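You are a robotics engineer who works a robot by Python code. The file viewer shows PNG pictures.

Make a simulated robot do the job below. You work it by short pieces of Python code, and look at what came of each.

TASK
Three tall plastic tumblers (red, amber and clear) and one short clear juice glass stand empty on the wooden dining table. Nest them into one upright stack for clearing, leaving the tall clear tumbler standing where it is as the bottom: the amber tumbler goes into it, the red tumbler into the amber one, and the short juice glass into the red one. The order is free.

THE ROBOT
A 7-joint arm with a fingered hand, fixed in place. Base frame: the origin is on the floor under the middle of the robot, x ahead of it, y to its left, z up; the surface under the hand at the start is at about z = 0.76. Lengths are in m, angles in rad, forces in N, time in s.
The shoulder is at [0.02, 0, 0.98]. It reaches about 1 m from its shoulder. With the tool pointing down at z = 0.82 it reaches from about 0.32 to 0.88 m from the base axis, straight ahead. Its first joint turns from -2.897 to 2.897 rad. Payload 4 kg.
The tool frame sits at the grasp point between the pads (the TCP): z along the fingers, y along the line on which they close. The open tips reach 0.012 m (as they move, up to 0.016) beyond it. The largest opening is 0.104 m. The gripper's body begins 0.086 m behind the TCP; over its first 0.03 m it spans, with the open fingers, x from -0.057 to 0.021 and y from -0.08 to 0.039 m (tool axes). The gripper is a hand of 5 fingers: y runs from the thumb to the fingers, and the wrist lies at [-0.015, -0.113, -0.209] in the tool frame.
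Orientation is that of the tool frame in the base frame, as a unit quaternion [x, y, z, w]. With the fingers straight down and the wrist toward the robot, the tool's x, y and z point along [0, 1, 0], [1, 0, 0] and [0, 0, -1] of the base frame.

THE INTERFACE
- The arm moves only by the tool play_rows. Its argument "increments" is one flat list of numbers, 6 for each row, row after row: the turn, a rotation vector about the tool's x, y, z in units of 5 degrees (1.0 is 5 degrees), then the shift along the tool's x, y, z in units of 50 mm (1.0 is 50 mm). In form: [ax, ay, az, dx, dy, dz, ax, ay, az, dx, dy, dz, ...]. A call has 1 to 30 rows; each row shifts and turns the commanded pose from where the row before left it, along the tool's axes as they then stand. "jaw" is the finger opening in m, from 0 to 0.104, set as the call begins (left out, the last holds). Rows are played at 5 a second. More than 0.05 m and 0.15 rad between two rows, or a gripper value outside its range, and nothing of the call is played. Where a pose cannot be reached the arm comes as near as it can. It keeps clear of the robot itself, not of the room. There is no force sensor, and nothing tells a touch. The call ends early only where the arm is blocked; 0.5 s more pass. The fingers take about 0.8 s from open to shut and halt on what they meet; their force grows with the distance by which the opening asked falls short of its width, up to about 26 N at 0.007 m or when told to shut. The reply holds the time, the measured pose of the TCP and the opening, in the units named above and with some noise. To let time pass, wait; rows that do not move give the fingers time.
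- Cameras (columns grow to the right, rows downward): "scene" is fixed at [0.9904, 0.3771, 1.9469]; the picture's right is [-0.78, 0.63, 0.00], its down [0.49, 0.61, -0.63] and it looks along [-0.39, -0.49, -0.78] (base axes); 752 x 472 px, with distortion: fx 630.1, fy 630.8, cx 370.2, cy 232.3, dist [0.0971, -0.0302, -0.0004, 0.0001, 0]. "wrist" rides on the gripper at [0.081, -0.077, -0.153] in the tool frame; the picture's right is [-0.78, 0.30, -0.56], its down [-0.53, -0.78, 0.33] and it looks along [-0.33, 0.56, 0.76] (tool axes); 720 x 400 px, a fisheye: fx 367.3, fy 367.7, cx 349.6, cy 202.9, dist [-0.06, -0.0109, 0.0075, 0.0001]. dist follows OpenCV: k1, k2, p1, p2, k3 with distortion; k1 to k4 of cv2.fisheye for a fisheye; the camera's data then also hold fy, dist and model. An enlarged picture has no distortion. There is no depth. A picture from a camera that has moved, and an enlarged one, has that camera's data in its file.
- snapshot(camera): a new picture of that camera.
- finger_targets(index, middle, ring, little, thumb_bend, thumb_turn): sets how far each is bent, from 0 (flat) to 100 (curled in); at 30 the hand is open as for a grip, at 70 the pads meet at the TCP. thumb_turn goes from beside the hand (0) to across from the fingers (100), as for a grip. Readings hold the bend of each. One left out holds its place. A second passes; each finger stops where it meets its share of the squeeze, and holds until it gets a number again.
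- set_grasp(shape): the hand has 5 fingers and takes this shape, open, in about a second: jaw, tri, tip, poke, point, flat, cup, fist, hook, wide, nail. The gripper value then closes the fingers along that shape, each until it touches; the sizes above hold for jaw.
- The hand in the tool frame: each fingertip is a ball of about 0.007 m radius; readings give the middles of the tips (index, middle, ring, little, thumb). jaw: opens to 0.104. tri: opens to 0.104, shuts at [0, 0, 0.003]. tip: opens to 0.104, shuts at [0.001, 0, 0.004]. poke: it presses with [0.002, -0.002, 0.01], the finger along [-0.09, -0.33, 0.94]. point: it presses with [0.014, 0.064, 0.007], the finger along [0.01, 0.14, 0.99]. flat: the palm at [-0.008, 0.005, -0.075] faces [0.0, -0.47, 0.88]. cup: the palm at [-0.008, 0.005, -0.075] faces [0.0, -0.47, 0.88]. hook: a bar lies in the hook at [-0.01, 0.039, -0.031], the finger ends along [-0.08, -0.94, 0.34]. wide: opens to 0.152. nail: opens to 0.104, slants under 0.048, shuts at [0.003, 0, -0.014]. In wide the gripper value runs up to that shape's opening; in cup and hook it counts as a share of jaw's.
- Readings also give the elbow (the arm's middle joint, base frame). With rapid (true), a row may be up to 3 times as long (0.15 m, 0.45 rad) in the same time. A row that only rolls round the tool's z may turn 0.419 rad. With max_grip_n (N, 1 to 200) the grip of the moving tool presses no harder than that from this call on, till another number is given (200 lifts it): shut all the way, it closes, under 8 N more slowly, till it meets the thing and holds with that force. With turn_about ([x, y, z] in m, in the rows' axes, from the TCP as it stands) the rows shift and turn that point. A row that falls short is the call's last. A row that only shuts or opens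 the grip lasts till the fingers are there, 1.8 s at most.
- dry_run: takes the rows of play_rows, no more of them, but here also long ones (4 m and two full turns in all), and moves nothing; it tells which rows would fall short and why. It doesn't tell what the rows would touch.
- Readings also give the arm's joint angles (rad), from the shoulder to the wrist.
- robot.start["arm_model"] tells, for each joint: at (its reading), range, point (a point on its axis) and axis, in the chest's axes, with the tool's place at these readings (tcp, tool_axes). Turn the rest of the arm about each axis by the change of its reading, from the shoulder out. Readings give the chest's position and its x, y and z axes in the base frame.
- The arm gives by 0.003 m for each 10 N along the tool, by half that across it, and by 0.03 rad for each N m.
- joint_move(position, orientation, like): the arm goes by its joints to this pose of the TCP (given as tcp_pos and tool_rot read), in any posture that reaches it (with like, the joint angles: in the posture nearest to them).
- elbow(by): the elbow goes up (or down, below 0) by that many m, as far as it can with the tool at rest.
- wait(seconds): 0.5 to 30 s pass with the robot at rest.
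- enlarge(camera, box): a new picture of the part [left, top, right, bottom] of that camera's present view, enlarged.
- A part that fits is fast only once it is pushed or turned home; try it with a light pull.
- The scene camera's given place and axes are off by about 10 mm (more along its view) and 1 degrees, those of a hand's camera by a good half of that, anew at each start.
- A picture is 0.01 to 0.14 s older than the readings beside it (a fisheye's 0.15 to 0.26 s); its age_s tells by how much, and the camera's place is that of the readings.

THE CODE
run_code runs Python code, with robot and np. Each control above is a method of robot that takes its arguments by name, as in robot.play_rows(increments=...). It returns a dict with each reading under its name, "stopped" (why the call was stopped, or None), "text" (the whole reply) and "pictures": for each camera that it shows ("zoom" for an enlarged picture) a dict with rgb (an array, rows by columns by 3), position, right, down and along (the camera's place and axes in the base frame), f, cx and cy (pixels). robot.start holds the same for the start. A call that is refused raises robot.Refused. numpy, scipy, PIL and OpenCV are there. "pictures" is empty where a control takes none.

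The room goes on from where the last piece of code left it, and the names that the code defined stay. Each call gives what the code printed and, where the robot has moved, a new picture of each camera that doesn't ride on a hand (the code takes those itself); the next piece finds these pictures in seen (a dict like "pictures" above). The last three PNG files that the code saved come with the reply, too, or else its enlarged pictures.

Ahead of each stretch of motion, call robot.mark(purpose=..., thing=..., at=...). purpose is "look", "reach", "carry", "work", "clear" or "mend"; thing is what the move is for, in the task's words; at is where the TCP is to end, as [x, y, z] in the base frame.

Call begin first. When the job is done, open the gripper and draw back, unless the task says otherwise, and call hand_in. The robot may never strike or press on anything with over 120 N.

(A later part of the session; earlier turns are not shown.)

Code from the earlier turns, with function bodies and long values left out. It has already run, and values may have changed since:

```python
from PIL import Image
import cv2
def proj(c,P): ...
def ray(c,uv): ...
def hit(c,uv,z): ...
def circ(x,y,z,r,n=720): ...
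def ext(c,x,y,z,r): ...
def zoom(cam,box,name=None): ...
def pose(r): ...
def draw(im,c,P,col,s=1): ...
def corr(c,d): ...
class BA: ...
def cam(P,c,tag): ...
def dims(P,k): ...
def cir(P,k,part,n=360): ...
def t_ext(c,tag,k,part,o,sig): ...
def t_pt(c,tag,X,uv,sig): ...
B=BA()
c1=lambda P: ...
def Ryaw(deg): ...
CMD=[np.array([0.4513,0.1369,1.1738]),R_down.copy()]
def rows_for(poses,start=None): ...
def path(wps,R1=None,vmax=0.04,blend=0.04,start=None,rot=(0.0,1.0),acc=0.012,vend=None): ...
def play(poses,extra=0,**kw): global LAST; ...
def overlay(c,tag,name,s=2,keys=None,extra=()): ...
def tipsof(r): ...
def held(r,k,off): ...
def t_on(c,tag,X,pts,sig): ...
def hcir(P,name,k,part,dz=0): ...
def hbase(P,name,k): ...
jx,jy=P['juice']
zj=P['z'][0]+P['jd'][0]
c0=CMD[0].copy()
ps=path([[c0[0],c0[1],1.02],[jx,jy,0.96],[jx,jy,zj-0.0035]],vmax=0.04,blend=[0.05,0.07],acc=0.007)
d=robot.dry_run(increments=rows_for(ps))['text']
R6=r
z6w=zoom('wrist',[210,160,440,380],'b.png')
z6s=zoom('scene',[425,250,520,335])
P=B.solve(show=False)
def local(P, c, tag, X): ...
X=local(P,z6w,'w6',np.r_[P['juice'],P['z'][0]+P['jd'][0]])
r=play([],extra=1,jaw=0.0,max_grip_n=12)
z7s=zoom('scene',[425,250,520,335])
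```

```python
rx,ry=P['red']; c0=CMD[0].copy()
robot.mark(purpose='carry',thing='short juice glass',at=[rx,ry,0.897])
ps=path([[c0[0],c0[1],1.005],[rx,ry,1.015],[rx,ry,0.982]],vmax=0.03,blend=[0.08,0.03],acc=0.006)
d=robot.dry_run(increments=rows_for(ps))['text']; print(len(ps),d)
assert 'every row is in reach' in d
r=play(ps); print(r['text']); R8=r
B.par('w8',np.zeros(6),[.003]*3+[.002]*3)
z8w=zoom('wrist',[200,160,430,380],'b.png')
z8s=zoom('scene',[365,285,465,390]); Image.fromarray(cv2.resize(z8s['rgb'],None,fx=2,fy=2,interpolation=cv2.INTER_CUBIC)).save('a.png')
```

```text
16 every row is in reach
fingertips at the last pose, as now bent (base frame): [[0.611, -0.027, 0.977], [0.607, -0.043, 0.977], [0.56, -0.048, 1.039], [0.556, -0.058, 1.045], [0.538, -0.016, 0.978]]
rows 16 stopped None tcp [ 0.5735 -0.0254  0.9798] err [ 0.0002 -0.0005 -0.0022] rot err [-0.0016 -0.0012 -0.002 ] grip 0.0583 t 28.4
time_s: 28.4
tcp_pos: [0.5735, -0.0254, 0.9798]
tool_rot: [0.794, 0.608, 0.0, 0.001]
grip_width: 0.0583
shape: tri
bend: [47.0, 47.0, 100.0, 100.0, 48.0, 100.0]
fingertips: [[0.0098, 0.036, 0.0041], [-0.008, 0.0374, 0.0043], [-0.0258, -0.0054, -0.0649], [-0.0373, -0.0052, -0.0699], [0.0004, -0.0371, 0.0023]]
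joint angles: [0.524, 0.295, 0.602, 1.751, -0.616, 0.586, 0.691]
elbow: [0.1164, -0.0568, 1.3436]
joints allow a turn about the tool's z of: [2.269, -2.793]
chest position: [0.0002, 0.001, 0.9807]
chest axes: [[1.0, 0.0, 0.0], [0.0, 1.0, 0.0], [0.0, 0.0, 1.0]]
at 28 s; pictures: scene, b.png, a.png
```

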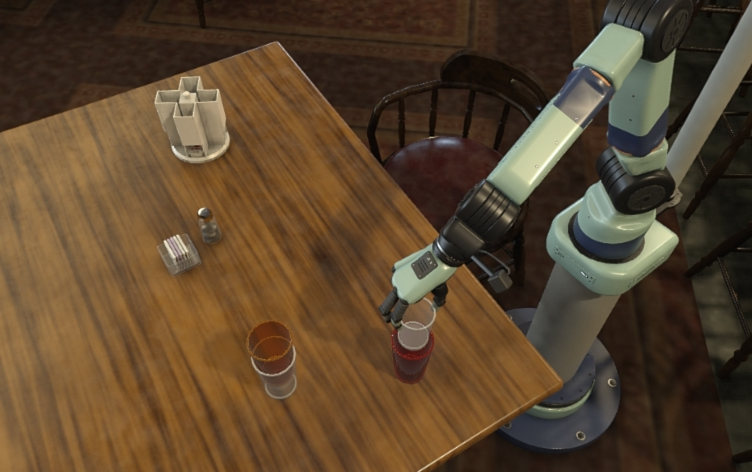

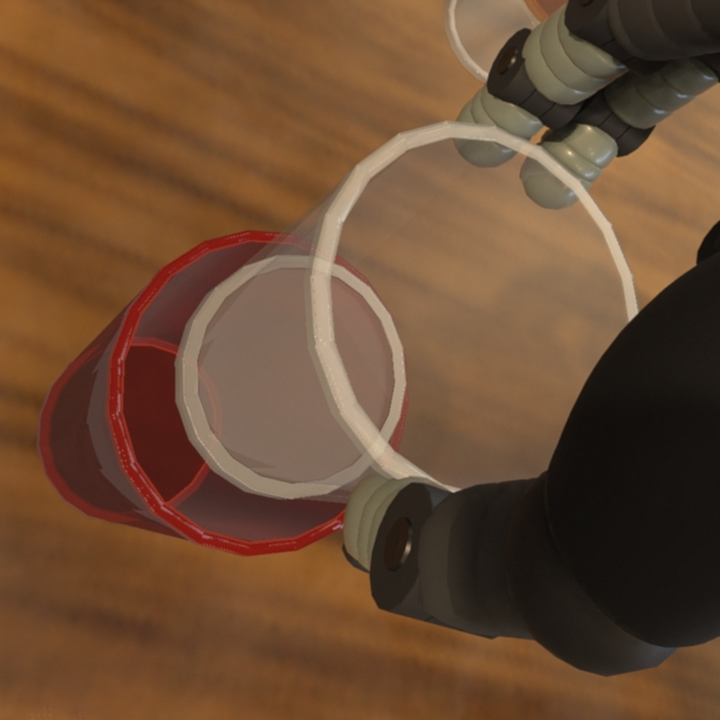

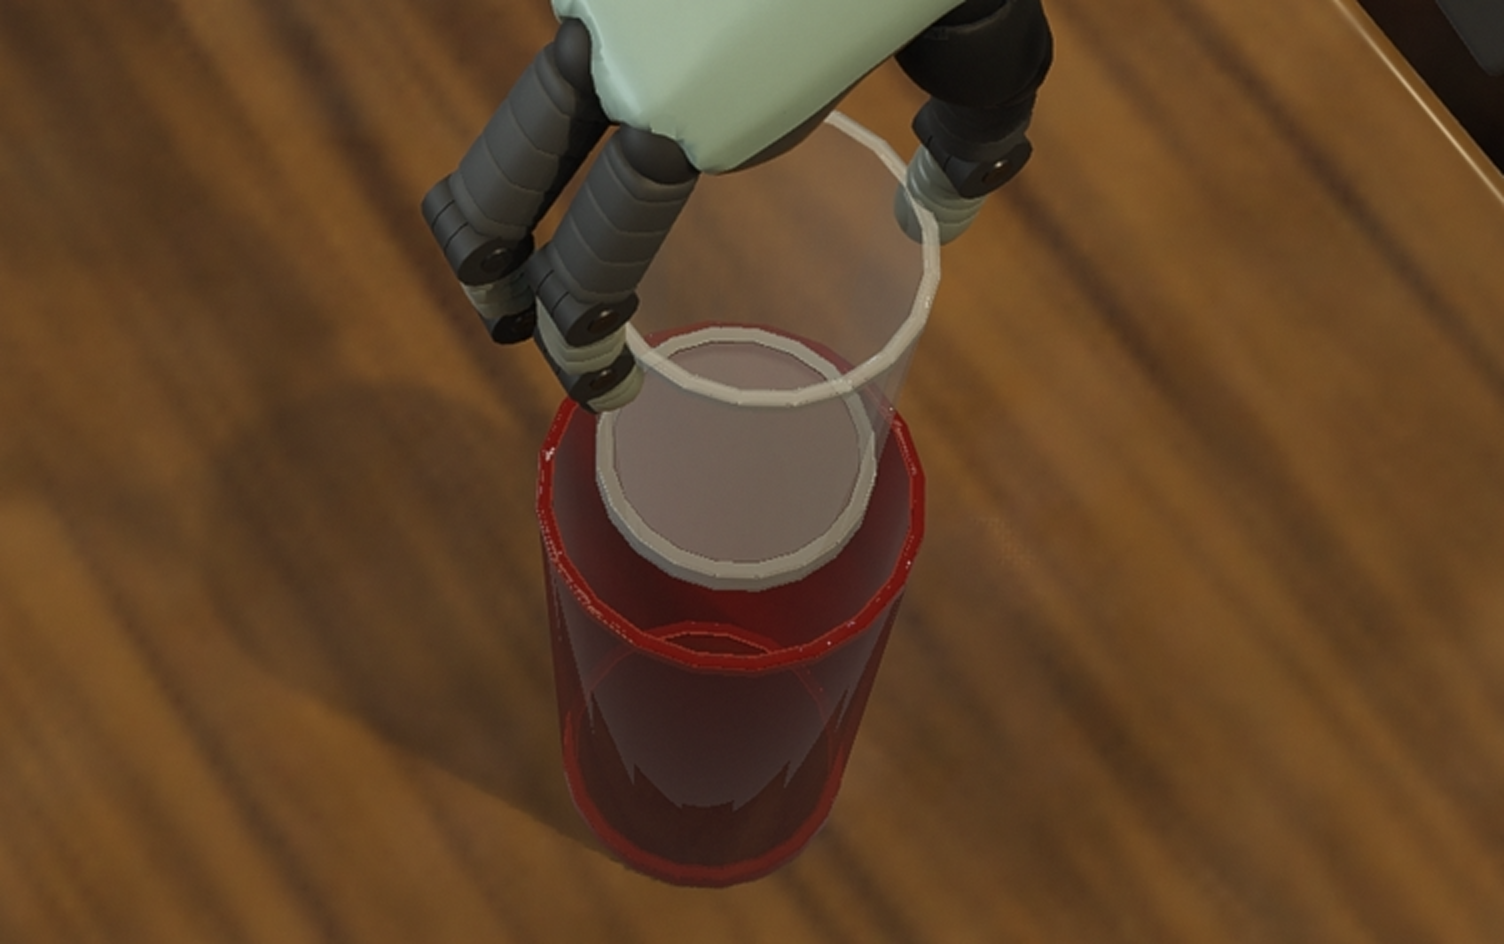

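```python
B.par('hJ',[0.5735,-0.0254,0.984,0,0],[.02,.02,.01,.1,.1])
B.terms['w8_r_rim']=t_on(z8w,'w8',lambda P:cir(P,'red','rim'),[(107,410),(110,360),(128,308),(160,269),(200,244),(248,230),(120,465),(150,512),(192,542),(245,556),(298,550),(335,531),(406,410)],2.5)
B.terms['w8_r_base']=t_on(z8w,'w8',lambda P:cir(P,'red','base'),[(37,440),(45,475),(65,502),(42,408)],2.5)
B.terms['w8_j_rim']=t_on(z8w,'w8',lambda P:hcir(P,'hJ','juice','rim'),[(311,345),(310,280),(324,215),(356,165),(400,134),(447,121),(495,126),(540,148),(582,184),(614,227),(634,285),(335,412),(375,466)],3)
B.terms['w8_j_base']=t_on(z8w,'w8',lambda P:hcir(P,'hJ','juice','base'),[(175,360),(177,403),(189,440),(214,472),(247,493),(283,500),(185,325)],2.5)
B.terms['s8_j_rim']=t_on(z8s,'s',lambda P:hcir(P,'hJ','juice','rim'),np.array([(940,275),(938,230),(927,322),(898,362),(852,392),(800,406),(745,405),(692,391),(648,365),(885,142),(840,113)])/2,1.5)
B.terms['s8_j_base']=t_on(z8s,'s',lambda P:hcir(P,'hJ','juice','base'),np.array([(597,475),(607,512),(632,548),(668,574),(712,588),(755,591),(798,581),(835,556),(862,520)])/2,1.5)
B.terms['s8_r_rim']=t_on(z8s,'s',lambda P:cir(P,'red','rim'),np.array([(537,505),(541,450),(552,560),(585,612),(638,652),(700,671),(765,672),(828,652),(882,616),(915,568),(927,512),(923,460),(730,322)])/2,1.5)
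P=B.solve(show=False)
for n in ('w8','z','td','jd','red','hJ'): print(n,P[n].round(4))
print('base',hbase(P,'hJ','juice'))
print({n:round(float(np.sqrt(np.mean(np.ravel(t(P))**2))),2) for n,t in B.terms.items() if '8' in n})
print('red rim local',local(P,z8w,'w8',np.r_[P['red'],P['z'][0]+P['td'][0]]),'juice rim local',local(P,z8w,'w8',P['hJ'][:3]))
```

```text
w8 [-0.0002 -0.0002 -0.0001 -0.0003 -0.0004 -0.0007]
z [0.7605]
td [0.1228 0.0403 0.0311]
jd [0.0879 0.0344 0.0286]
red [ 0.5735 -0.0249]
hJ [ 0.5738 -0.0235  0.9851 -0.0125 -0.0026]
base [ 0.57403345 -0.02460648  0.89723137]
{'w8_r_rim': 0.3, 'w8_r_base': 0.1, 'w8_j_rim': 0.31, 'w8_j_base': 0.19, 's8_j_rim': 0.31, 's8_j_base': 0.29, 's8_r_rim': 0.53}
red rim local [ 0.57351143 -0.02558045  0.88285969] juice rim local [ 0.57380333 -0.02420717  0.98468822]
at 28 s; pictures: none, as the robot has not moved
```

```python
c0=CMD[0].copy()
r=play(path([c0+[-0.0004,-0.0008,-0.083]],vmax=0.016,acc=0.004)); print(r['text']); R9=r
z9w=zoom('wrist',[200,160,430,380],'b.png')
z9s=zoom('scene',[365,295,465,395]); Image.fromarray(cv2.resize(z9s['rgb'],None,fx=2,fy=2,interpolation=cv2.INTER_CUBIC)).save('a.png')
```

```text
rows 8 stopped None tcp [ 0.5747 -0.0246  0.8969] err [ 0.0018  0.0011 -0.0021] rot err [-0.0016 -0.0012  0.0008] grip 0.0582 t 30.4
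time_s: 30.4
tcp_pos: [0.5747, -0.0246, 0.8969]
tool_rot: [0.793, 0.609, 0.0, 0.001]
grip_width: 0.0582
shape: tri
bend: [47.0, 47.0, 100.0, 100.0, 48.0, 99.0]
fingertips: [[0.0098, 0.036, 0.0041], [-0.0086, 0.0373, 0.0035], [-0.0249, -0.0038, -0.0649], [-0.0373, -0.0052, -0.0699], [0.0016, -0.0369, 0.0027]]
joint angles: [0.374, 0.394, 0.426, 1.85, -0.846, 0.405, 0.935]
elbow: [0.1581, -0.0533, 1.3309]
joints allow a turn about the tool's z of: [2.967, -3.491]
chest position: [0.0002, 0.001, 0.9807]
chest axes: [[1.0, 0.0, 0.0], [0.0, 1.0, 0.0], [0.0, 0.0, 1.0]]
at 30 s; pictures: scene, b.png, a.png
```

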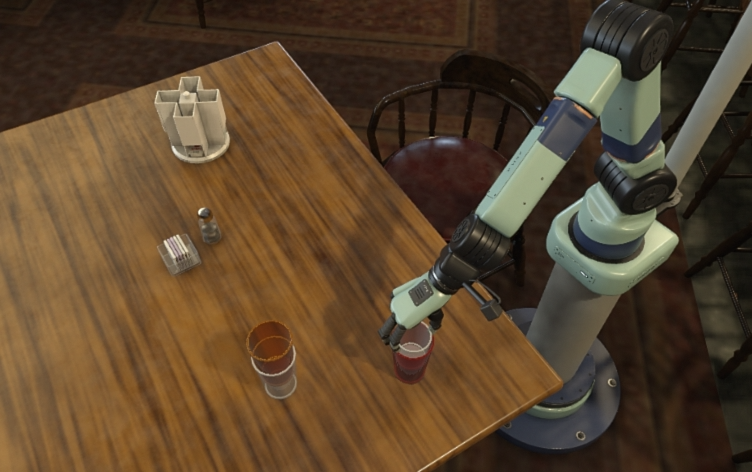

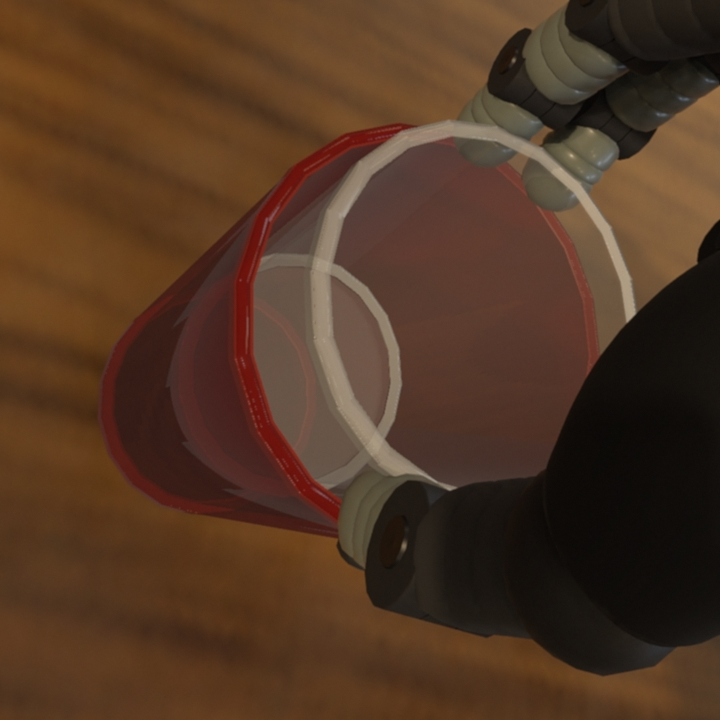

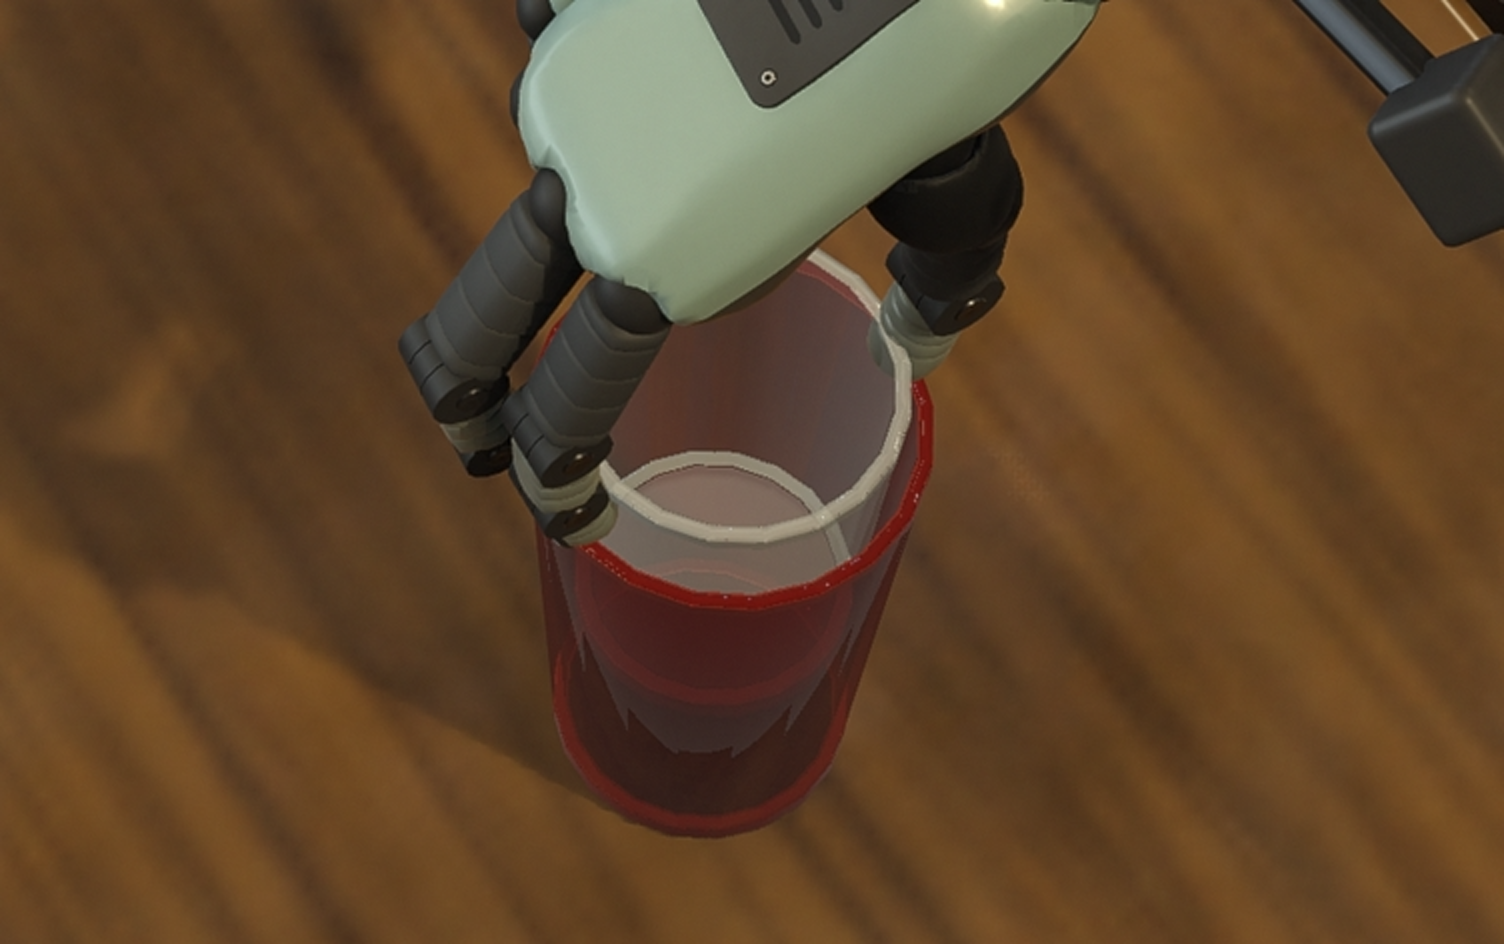

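```python
robot.mark(purpose='clear',thing='short juice glass',at=[float(v) for v in R9['tcp_pos']])
r=play([],extra=1,jaw=0.104); print(r['text']); R10=r
B.par('w10',np.zeros(6),[.003]*3+[.002]*3)
z10w=zoom('wrist',[200,160,430,380],'b.png'); overlay(z10w,'w10','c.png',s=1,keys=['red'])
z10s=zoom('scene',[365,295,465,395]); Image.fromarray(cv2.resize(z10s['rgb'],None,fx=2,fy=2,interpolation=cv2.INTER_CUBIC)).save('a.png')
```

```text
rows 1 stopped None tcp [ 0.5747 -0.0246  0.8974] err [ 0.0018  0.0011 -0.0016] rot err [-0.0016 -0.0012 -0.002 ] grip 0.095 t 35.6
time_s: 35.6
tcp_pos: [0.5747, -0.0246, 0.8974]
tool_rot: [0.794, 0.608, 0.0, 0.001]
grip_width: 0.095
shape: tri
bend: [31.0, 30.0, 95.0, 96.0, 35.0, 97.0]
fingertips: [[0.0094, 0.0581, 0.0029], [-0.0091, 0.0593, 0.0041], [-0.0244, -0.0069, -0.0557], [-0.0367, -0.008, -0.0621], [-0.0003, -0.0592, 0.0013]]
joint angles: [0.375, 0.394, 0.428, 1.85, -0.846, 0.407, 0.935]
elbow: [0.1581, -0.0533, 1.3309]
joints allow a turn about the tool's z of: [2.967, -3.491]
chest position: [0.0002, 0.001, 0.9807]
chest axes: [[1.0, 0.0, 0.0], [0.0, 1.0, 0.0], [0.0, 0.0, 1.0]]
at 37 s; pictures: scene, b.png, c.png, a.png
```

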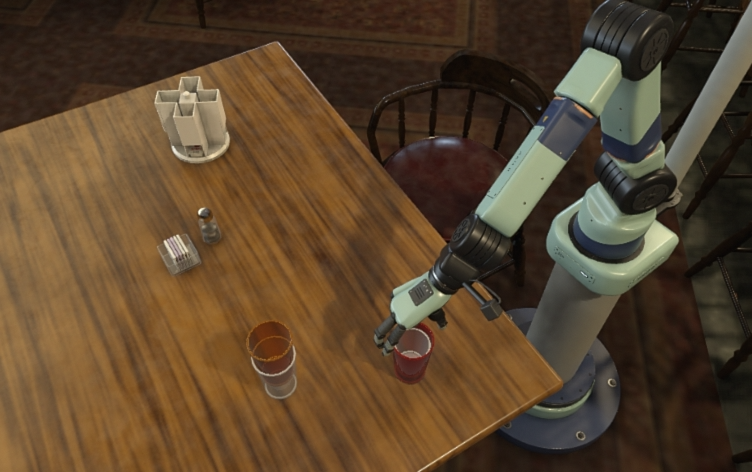

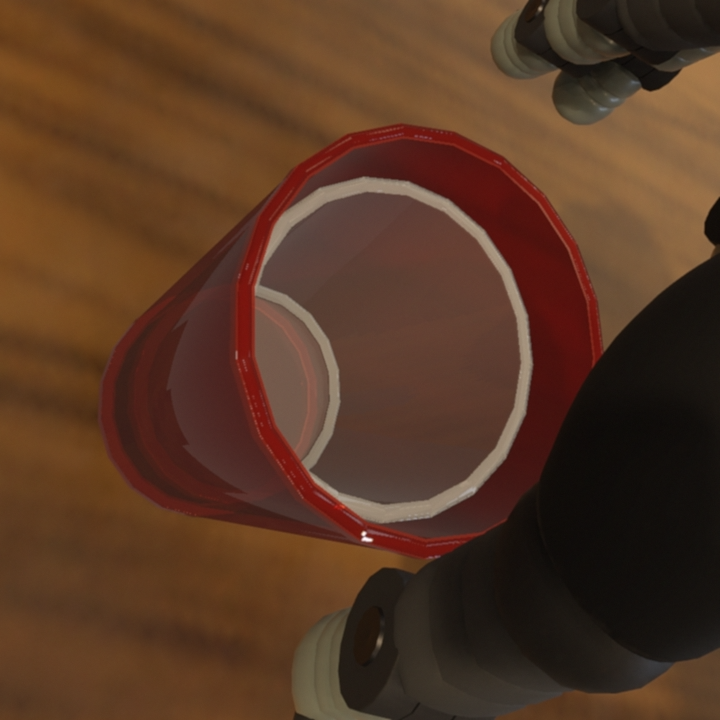

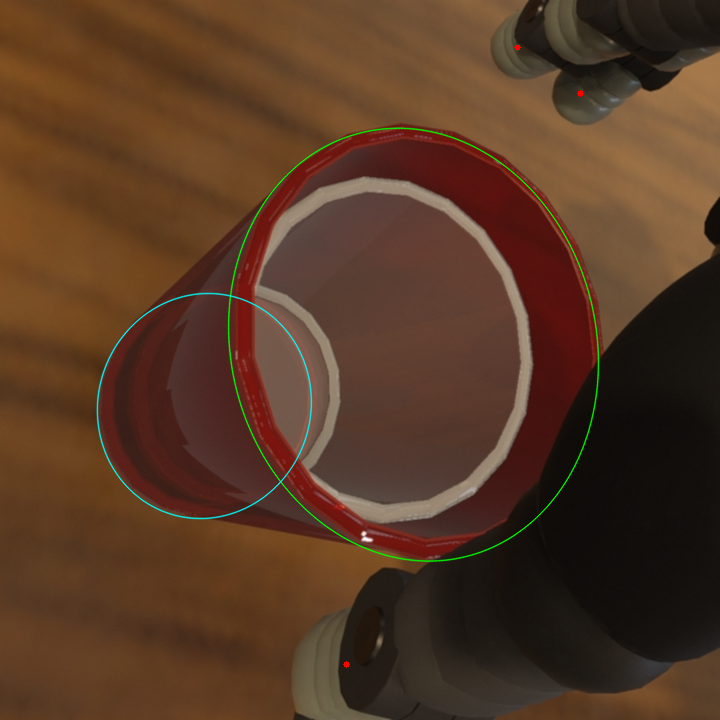

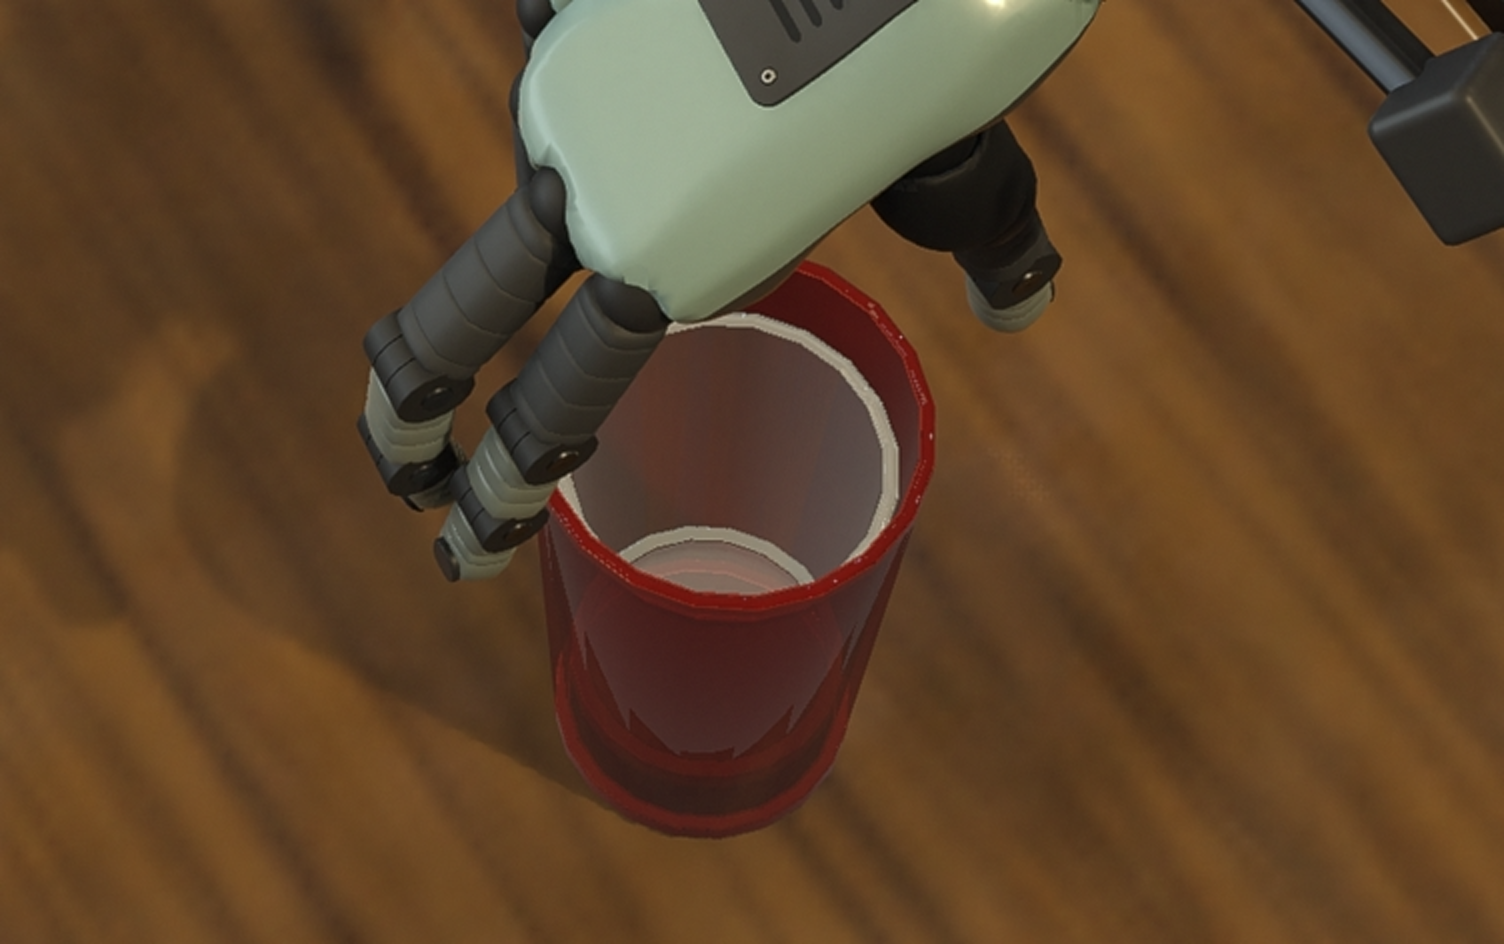

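```python
robot.mark(purpose='reach',thing='red tumbler',at=[0.5738,-0.0253,0.873])
c0=CMD[0].copy()
r=play(path([c0+[-0.0012,-0.0008,-0.025]],vmax=0.016,acc=0.006))
r=play([],extra=1,jaw=0.0,max_grip_n=14); print(r['text']); R11=r
B.par('w11',np.zeros(6),[.003]*3+[.002]*3)
z11w=zoom('wrist',[200,160,440,380]); overlay(z11w,'w11','c.png',s=1,keys=['red'])
z11s=zoom('scene',[365,295,465,395]); overlay(z11s,'s','a.png',s=1,keys=['red'])
z11k=zoom('scene',[225,305,320,405]); Image.fromarray(cv2.resize(z11k['rgb'],None,fx=2,fy=2,interpolation=cv2.INTER_CUBIC)).save('b.png')
```

```text
rows 4 stopped None tcp [ 0.5724 -0.0265  0.8727] err [ 0.0007 -0.     -0.0013] rot err [-0.0016 -0.0012 -0.002 ] grip 0.095 t 38.8
rows 1 stopped None tcp [ 0.5726 -0.0267  0.8724] err [ 0.0009 -0.0002 -0.0016] rot err [-0.0016 -0.0012 -0.002 ] grip 0.0732 t 40.5
time_s: 40.5
tcp_pos: [0.5726, -0.0267, 0.8724]
tool_rot: [0.794, 0.608, 0.0, 0.001]
grip_width: 0.0732
shape: tri
bend: [42.0, 44.0, 95.0, 96.0, 40.0, 99.0]
fingertips: [[0.0097, 0.0428, 0.0044], [-0.0093, 0.0418, 0.0045], [-0.0244, -0.0069, -0.0557], [-0.0367, -0.008, -0.0621], [0.0, -0.0459, 0.0038]]
joint angles: [0.312, 0.426, 0.347, 1.876, -0.932, 0.346, 1.033]
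elbow: [0.1674, -0.0487, 1.3279]
joints allow a turn about the tool's z of: [3.142, -3.665]
chest position: [0.0002, 0.001, 0.9807]
chest axes: [[1.0, 0.0, 0.0], [0.0, 1.0, 0.0], [0.0, 0.0, 1.0]]
at 40 s; pictures: scene, c.png, a.png, b.png
```

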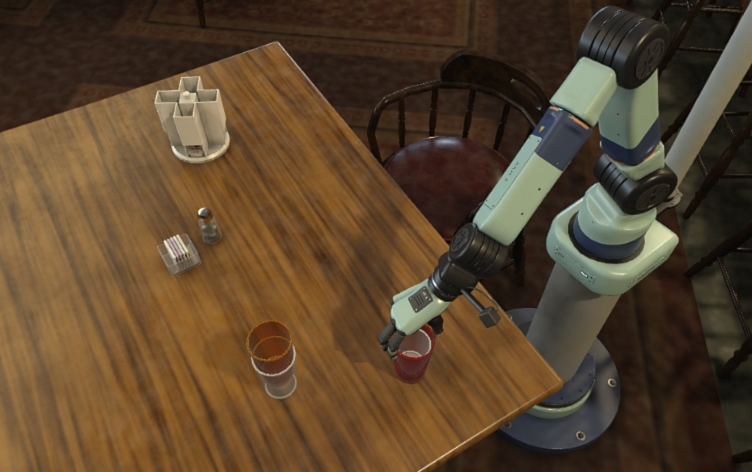

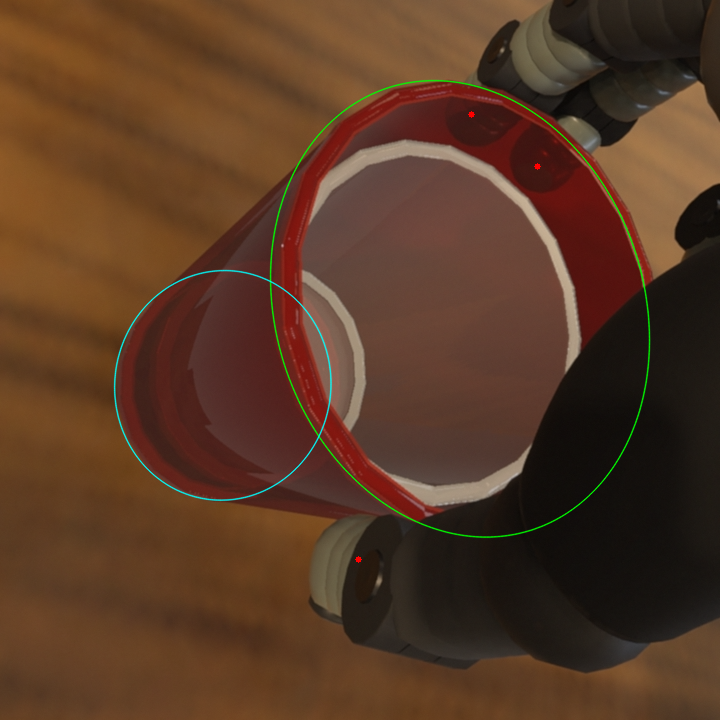

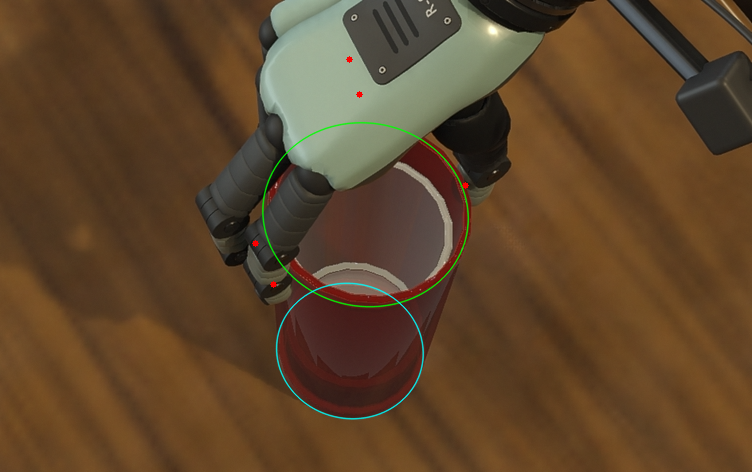

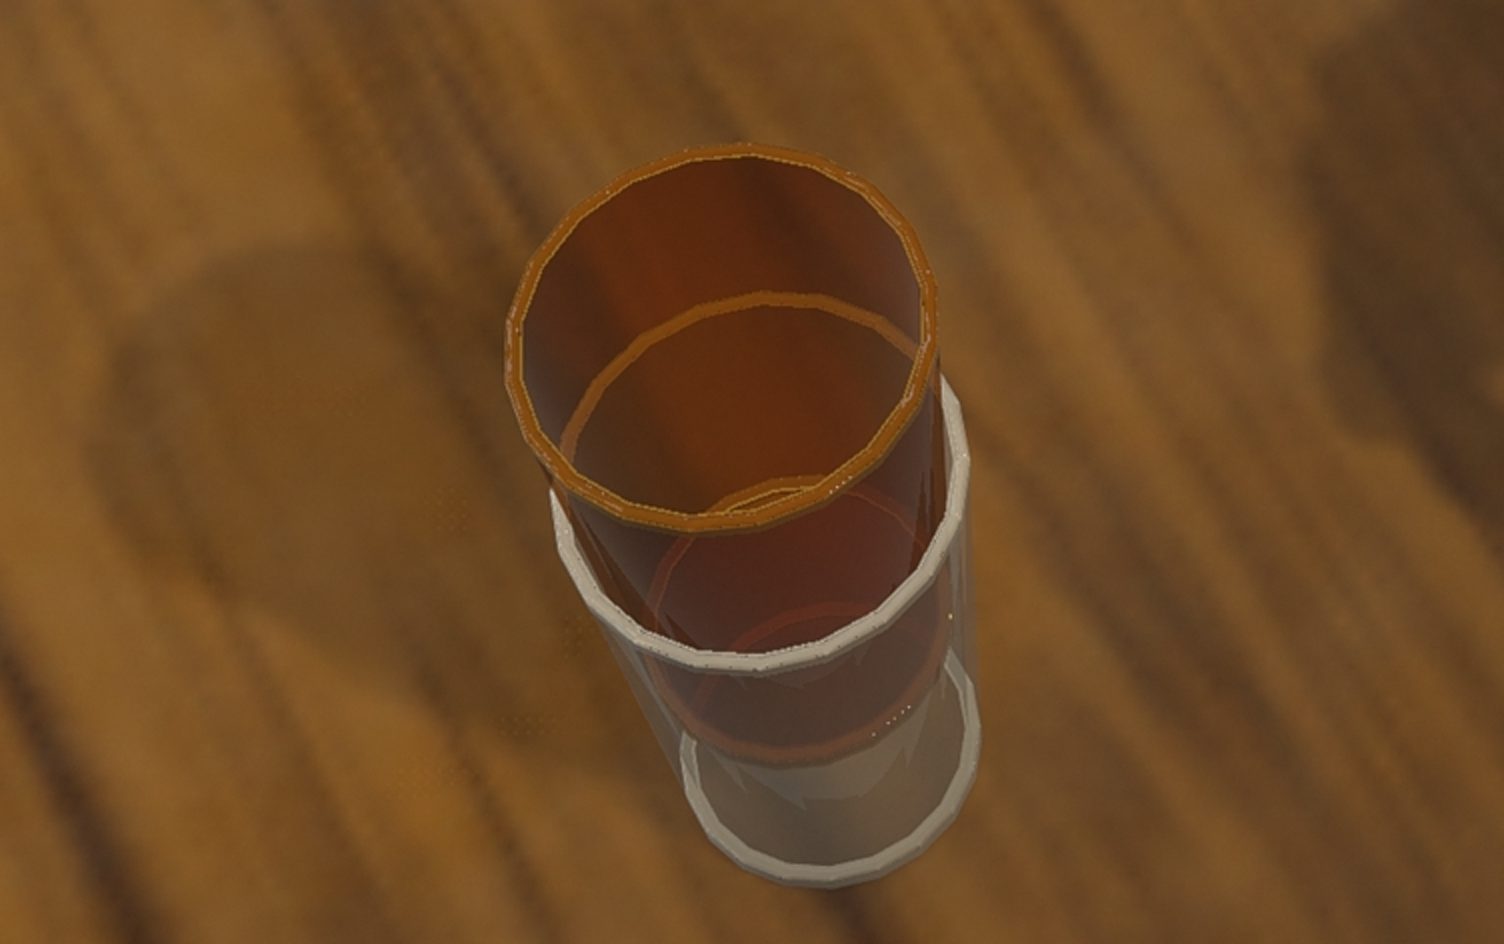

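```python
c0=CMD[0].copy(); ax_,ay_=0.7945,-0.158
robot.mark(purpose='carry',thing='red tumbler with the juice glass',at=[ax_,ay_,0.983])
ps=path([[c0[0],c0[1],1.06],[ax_,ay_,1.105],[ax_,ay_,1.071]],vmax=0.03,blend=[0.12,0.032],acc=0.006)
d=robot.dry_run(increments=rows_for(ps))['text']; print(len(ps),d)
assert 'every row is in reach' in d
r=play(ps); print(r['text']); R12=r
B.par('w12',np.zeros(6),[.003]*3+[.002]*3)
z12w=zoom('wrist',[200,160,440,380],'b.png')
z12s=zoom('scene',[215,275,320,385]); Image.fromarray(cv2.resize(z12s['rgb'],None,fx=2,fy=2,interpolation=cv2.INTER_CUBIC)).save('a.png')
```

```text
19 every row is in reach
fingertips at the last pose, as now bent (base frame): [[0.838, -0.161, 1.066], [0.833, -0.178, 1.066], [0.781, -0.181, 1.126], [0.778, -0.191, 1.132], [0.75, -0.146, 1.067]]
rows 19 stopped None tcp [ 0.7954 -0.1586  1.0697] err [ 0.0009 -0.0006 -0.0013] rot err [ 0.0012 -0.0016 -0.002 ] grip 0.0699 t 44.9
time_s: 44.9
tcp_pos: [0.7954, -0.1586, 1.0697]
tool_rot: [0.794, 0.608, 0.001, 0.0]
grip_width: 0.0699
shape: tri
bend: [43.0, 44.0, 100.0, 100.0, 43.0, 100.0]
fingertips: [[0.009, 0.0419, 0.0038], [-0.0087, 0.0414, 0.0038], [-0.0252, -0.004, -0.0661], [-0.0369, -0.0064, -0.0702], [-0.0006, -0.0434, 0.0028]]
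joint angles: [0.354, 0.953, 0.585, 0.471, -0.588, 1.143, 0.18]
elbow: [0.3088, -0.1103, 1.2021]
joints allow a turn about the tool's z of: [0.698, -0.524]
chest position: [0.0003, 0.001, 0.9807]
chest axes: [[1.0, 0.0, -0.0001], [0.0, 1.0, 0.0], [0.0001, 0.0, 1.0]]
at 45 s; pictures: scene, b.png, a.png
```

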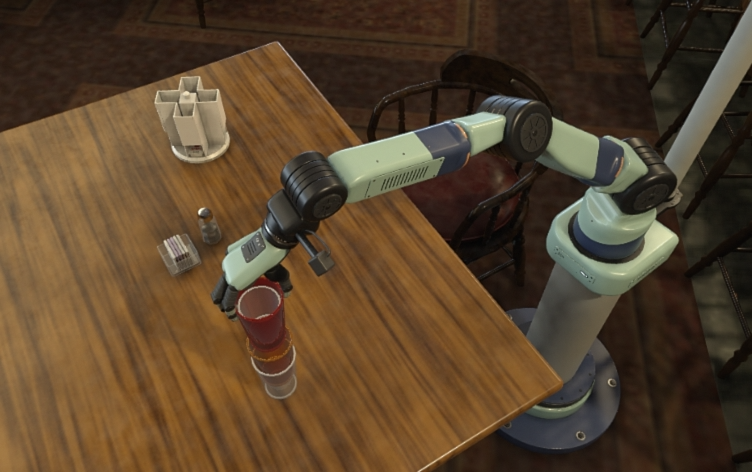

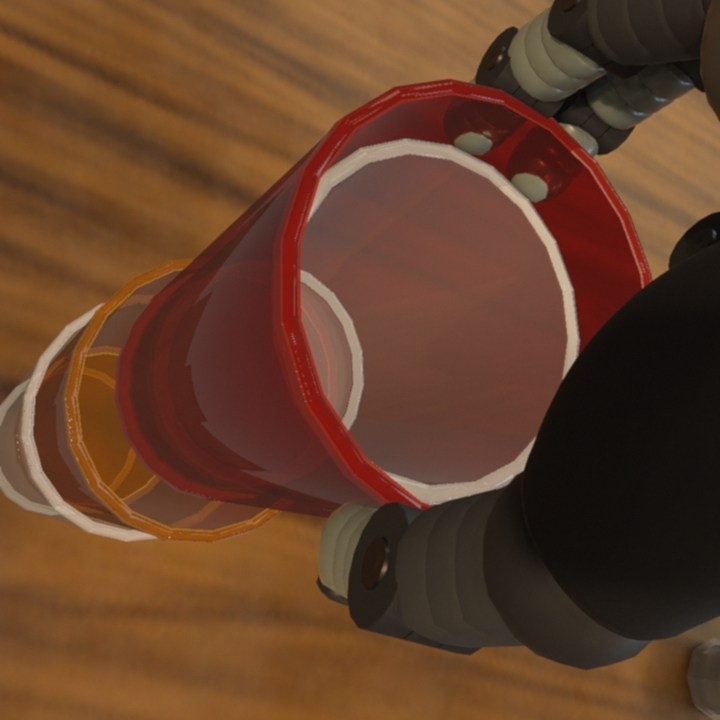

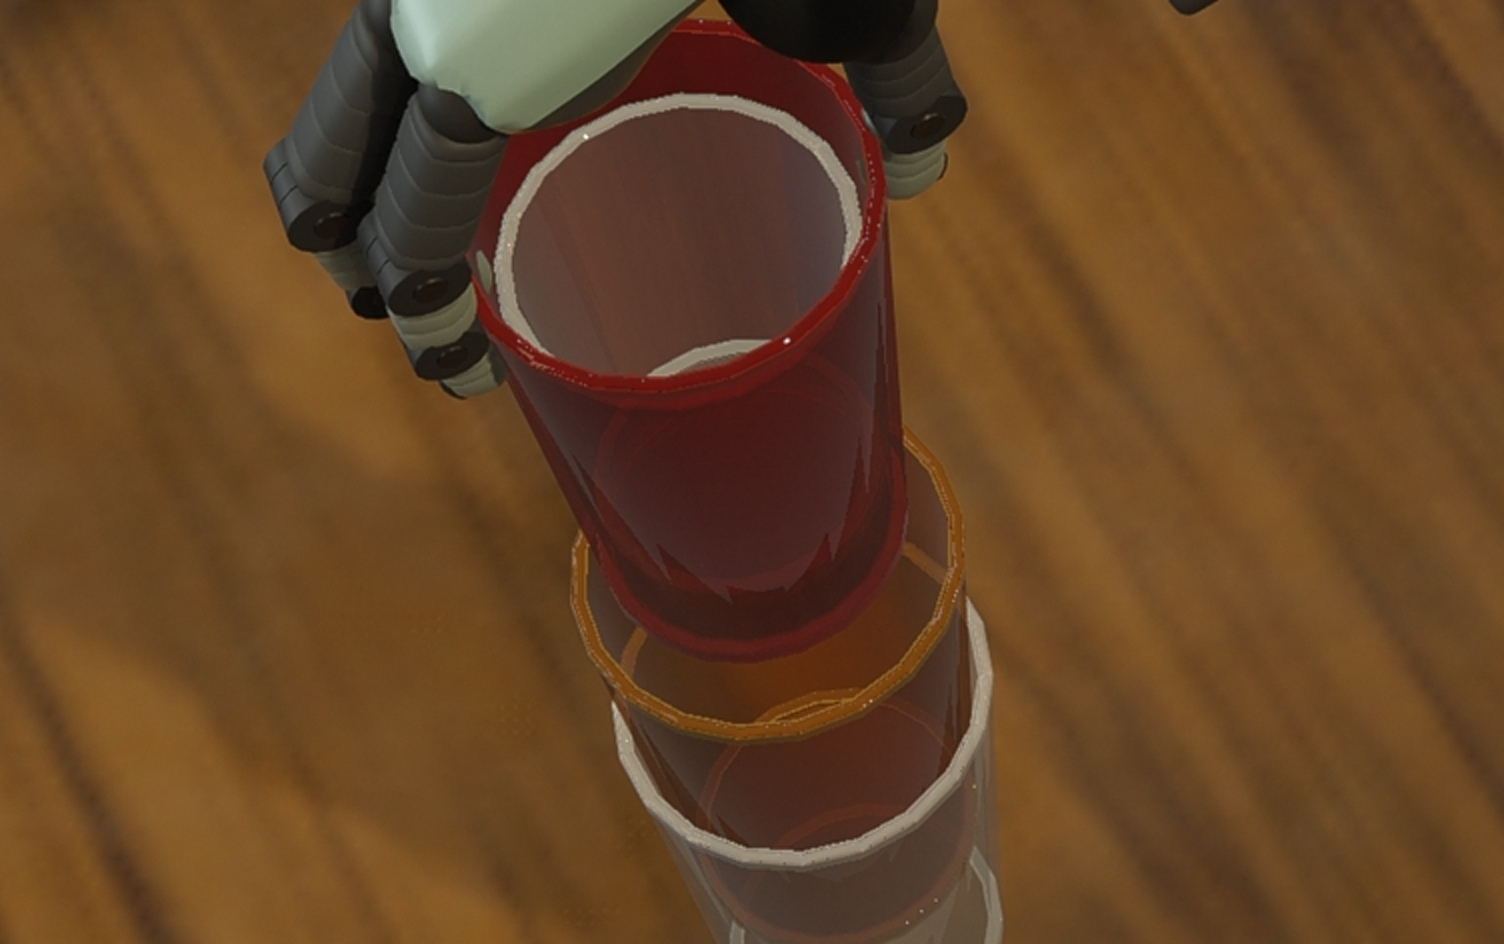

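```python
B.par('hR',[0.7954,-0.1586,1.081,0,0],[.02,.02,.01,.1,.1]); B.par('sA2',[0.795,-0.158,0.939,0,0],[.01,.01,.003,.015,.015])
B.terms['w12_r_rim']=t_on(z12w,'w12',lambda P:hcir(P,'hR','red','rim'),[(277,320),(278,245),(298,176),(340,121),(395,88),(452,79),(500,90),(555,120),(597,162),(630,218),(650,275),(296,397),(338,468)],3)
B.terms['w12_r_base']=t_on(z12w,'w12',lambda P:hcir(P,'hR','red','base'),[(115,398),(120,358),(125,435),(147,468),(178,490)],2.5)
B.terms['w12_a_rim']=t_on(z12w,'w12',lambda P:hcir(P,'sA2','red','rim'),[(64,400),(72,355),(97,311),(133,278),(178,260),(68,443),(88,488),(123,520),(165,540),(212,542),(255,529)],2.5)
B.terms['s12_r_rim']=t_on(z12s,'s',lambda P:hcir(P,'hR','red','rim'),np.array([(886,200),(882,145),(870,262),(832,320),(775,365),(705,390),(635,397),(565,384),(510,352),(478,308),(705,19),(850,85)])/2,1.5)
B.terms['s12_r_base']=t_on(z12s,'s',lambda P:hcir(P,'hR','red','base'),np.array([(908,510),(898,560),(868,605),(825,640),(775,659),(725,662),(675,648),(635,620)])/2,1.5)
B.terms['s12_a_rim']=t_on(z12s,'s',lambda P:hcir(P,'sA2','red','rim'),np.array([(570,595),(573,550),(584,645),(617,693),(672,726),(738,740),(802,732),(865,711),(915,672),(948,622),(965,570),(962,515),(942,465)])/2,1.5)
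B.terms['s11_a_rim']=t_ext(z11k,'s','clear','rim',[None,971/2,None,675/2],1.5) if False else t_on(z11k,'s',lambda P:hcir(P,'sA2','red','rim'),np.array([(504,365),(508,315),(527,258),(568,208),(625,170),(688,147),(752,143),(812,153),(866,180),(906,220),(932,272),(939,320),(920,400),(885,455),(828,500),(762,524),(692,532),(620,517),(560,482),(520,428)])/2,1.5)
P=B.solve(show=False)
for n in ('w12','z','td','hR','sA2','sC'): print(n,P[n].round(4))
print('red base',hbase(P,'hR','red'),'amber base',hbase(P,'sA2','red'))
print({n:round(float(np.sqrt(np.mean(np.ravel(t(P))**2))),2) for n,t in B.terms.items() if '12' in n or '11' in n})
```

```text
w12 [-0.0015  0.0006 -0.0015 -0.0001 -0.0002  0.0014]
z [0.7601]
td [0.1229 0.0403 0.0311]
hR [ 7.9570e-01 -1.5720e-01  1.0815e+00 -3.9000e-03  5.0000e-04]
sA2 [ 0.7946 -0.1583  0.9404 -0.0135 -0.0056]
sC [ 0.7947 -0.157   0.8821  0.0022 -0.0018]
red base [ 0.79565557 -0.15765272  0.95860462] amber base [ 0.79531835 -0.15995488  0.81756129]
{'w12_r_rim': 0.43, 'w12_r_base': 0.44, 'w12_a_rim': 0.23, 's12_r_rim': 0.75, 's12_r_base': 0.34, 's12_a_rim': 0.42, 's11_a_rim': 0.35}
at 45 s; pictures: none, as the robot has not moved
```

```python
c0=CMD[0].copy()
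r=play(path([c0+[-0.001,-0.0003,-0.087]],vmax=0.015,acc=0.0035)); print(r['text']); R13=r
B.par('w13',np.zeros(6),[.003]*3+[.002]*3)
z13w=zoom('wrist',[200,160,440,380],'b.png')
z13s=zoom('scene',[215,290,325,405]); Image.fromarray(cv2.resize(z13s['rgb'],None,fx=2,fy=2,interpolation=cv2.INTER_CUBIC)).save('a.png')
```

```text
rows 9 stopped None tcp [ 0.7937 -0.1598  0.9902] err [ 0.0002 -0.0015  0.0062] rot err [-0.0023 -0.0068  0.0008] grip 0.0684 t 47.2
time_s: 47.2
tcp_pos: [0.7937, -0.1598, 0.9902]
tool_rot: [0.793, 0.609, 0.002, 0.003]
grip_width: 0.0684
shape: tri
bend: [44.0, 45.0, 100.0, 100.0, 43.0, 99.0]
fingertips: [[0.0097, 0.041, 0.0035], [-0.0088, 0.0394, 0.0035], [-0.0252, -0.004, -0.0661], [-0.0369, -0.0064, -0.0702], [-0.0011, -0.044, 0.0024]]
joint angles: [0.426, 0.942, 0.588, 0.733, -0.628, 0.923, 0.272]
elbow: [0.3005, -0.127, 1.203]
joints allow a turn about the tool's z of: [1.047, -0.873]
chest position: [-0.0001, 0.0011, 0.9807]
chest axes: [[1.0, 0.0, 0.0003], [0.0, 1.0, -0.0001], [-0.0003, 0.0001, 1.0]]
at 47 s; pictures: scene, b.png, a.png
```

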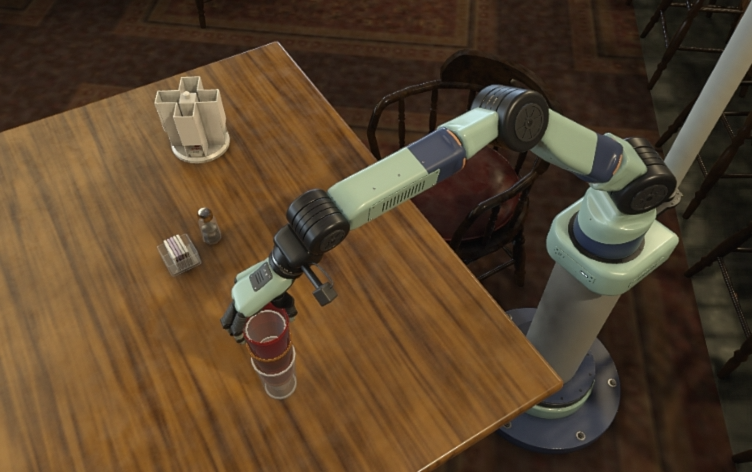

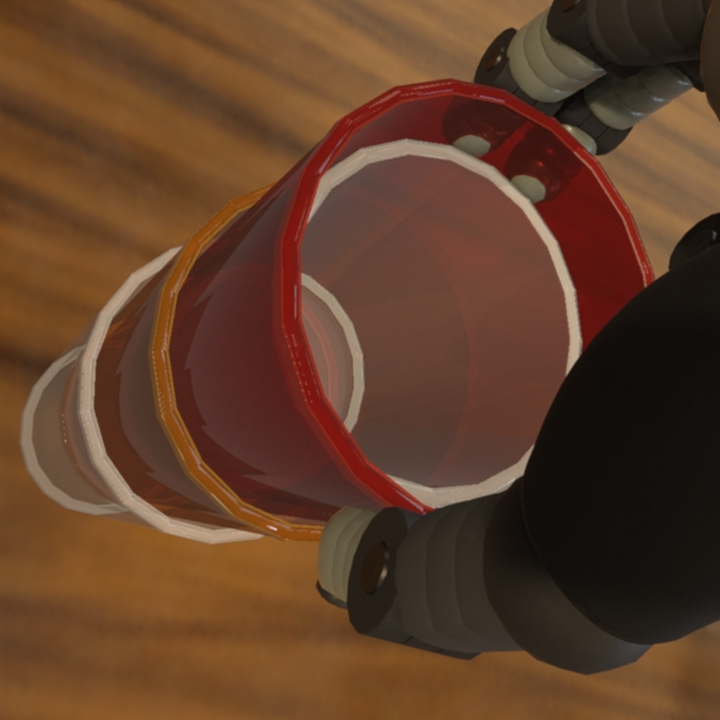

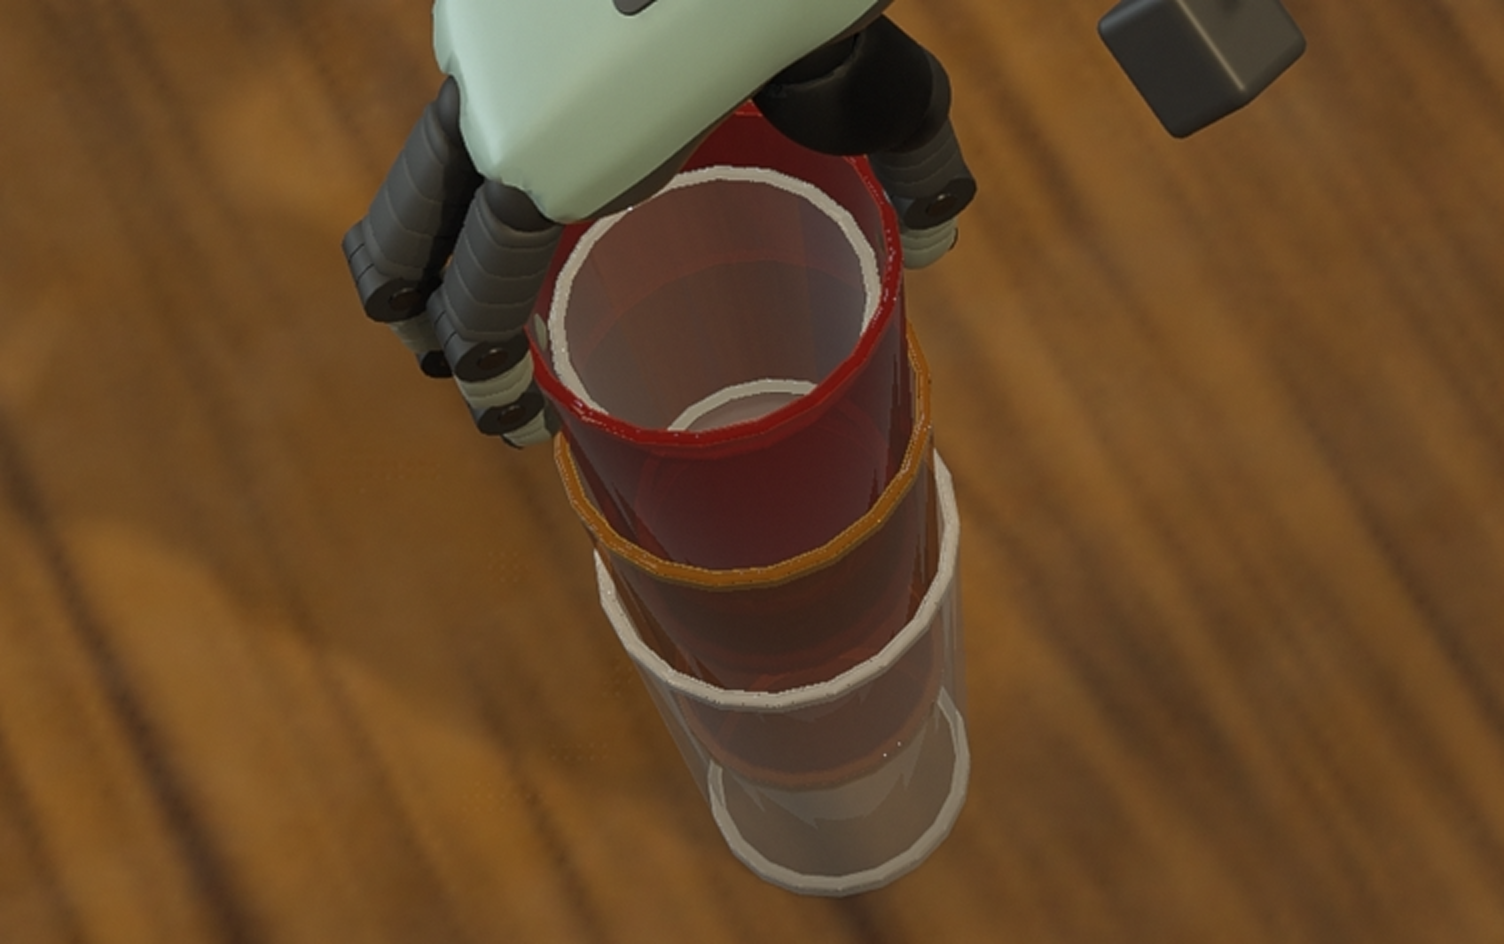

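```python
robot.mark(purpose='clear',thing='the nested stack',at=[0.60,-0.12,1.12])
r=play([(CMD[0]+[0.0003,0.0,0.004],CMD[1]),(CMD[0]+[0.0006,0.0,0.008],CMD[1])],jaw=0.104)
ft=np.array(r['fingertips']); print(ft)
if ft[0,1]>0.054 and ft[1,1]>0.054 and ft[4,1]<-0.054:
    c0=CMD[0].copy()
    ps=path([[c0[0],c0[1],1.085],[0.60,-0.12,1.12]],vmax=0.03,blend=0.045,acc=0.006)
    d=robot.dry_run(increments=rows_for(ps))['text']; print(d)
    assert 'every row is in reach' in d
    r=play(ps)
zf=zoom('scene',[215,290,325,405]); Image.fromarray(cv2.resize(zf['rgb'],None,fx=2,fy=2,interpolation=cv2.INTER_CUBIC)).save('a.png')
wf=robot.snapshot(camera='wrist')['pictures']['wrist']; Image.fromarray(cv2.resize(wf['rgb'],None,fx=2,fy=2,interpolation=cv2.INTER_CUBIC)).save('b.png')
```

```text
rows 2 stopped None tcp [ 0.7946 -0.1598  0.9908] err [ 0.0005 -0.0015 -0.0012] rot err [-0.0004 -0.0028  0.0008] grip 0.0956 t 48.2
[[ 0.0094  0.0573  0.003 ]
 [-0.009   0.0585  0.0033]
 [-0.0246 -0.0057 -0.0617]
 [-0.0373 -0.0072 -0.0669]
 [-0.0007 -0.0597  0.001 ]]
every row is in reach
fingertips at the last pose, as now bent (base frame): [[0.66, -0.127, 1.116], [0.655, -0.144, 1.115], [0.588, -0.143, 1.179], [0.583, -0.153, 1.185], [0.542, -0.105, 1.118]]
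rows 14 stopped None tcp [ 0.6001 -0.1205  1.1188] err [ 0.0001 -0.0005 -0.0012] rot err [-0.0004 -0.0028 -0.002 ] grip 0.0989 t 51.7
at 52 s; pictures: scene, a.png, b.png
```

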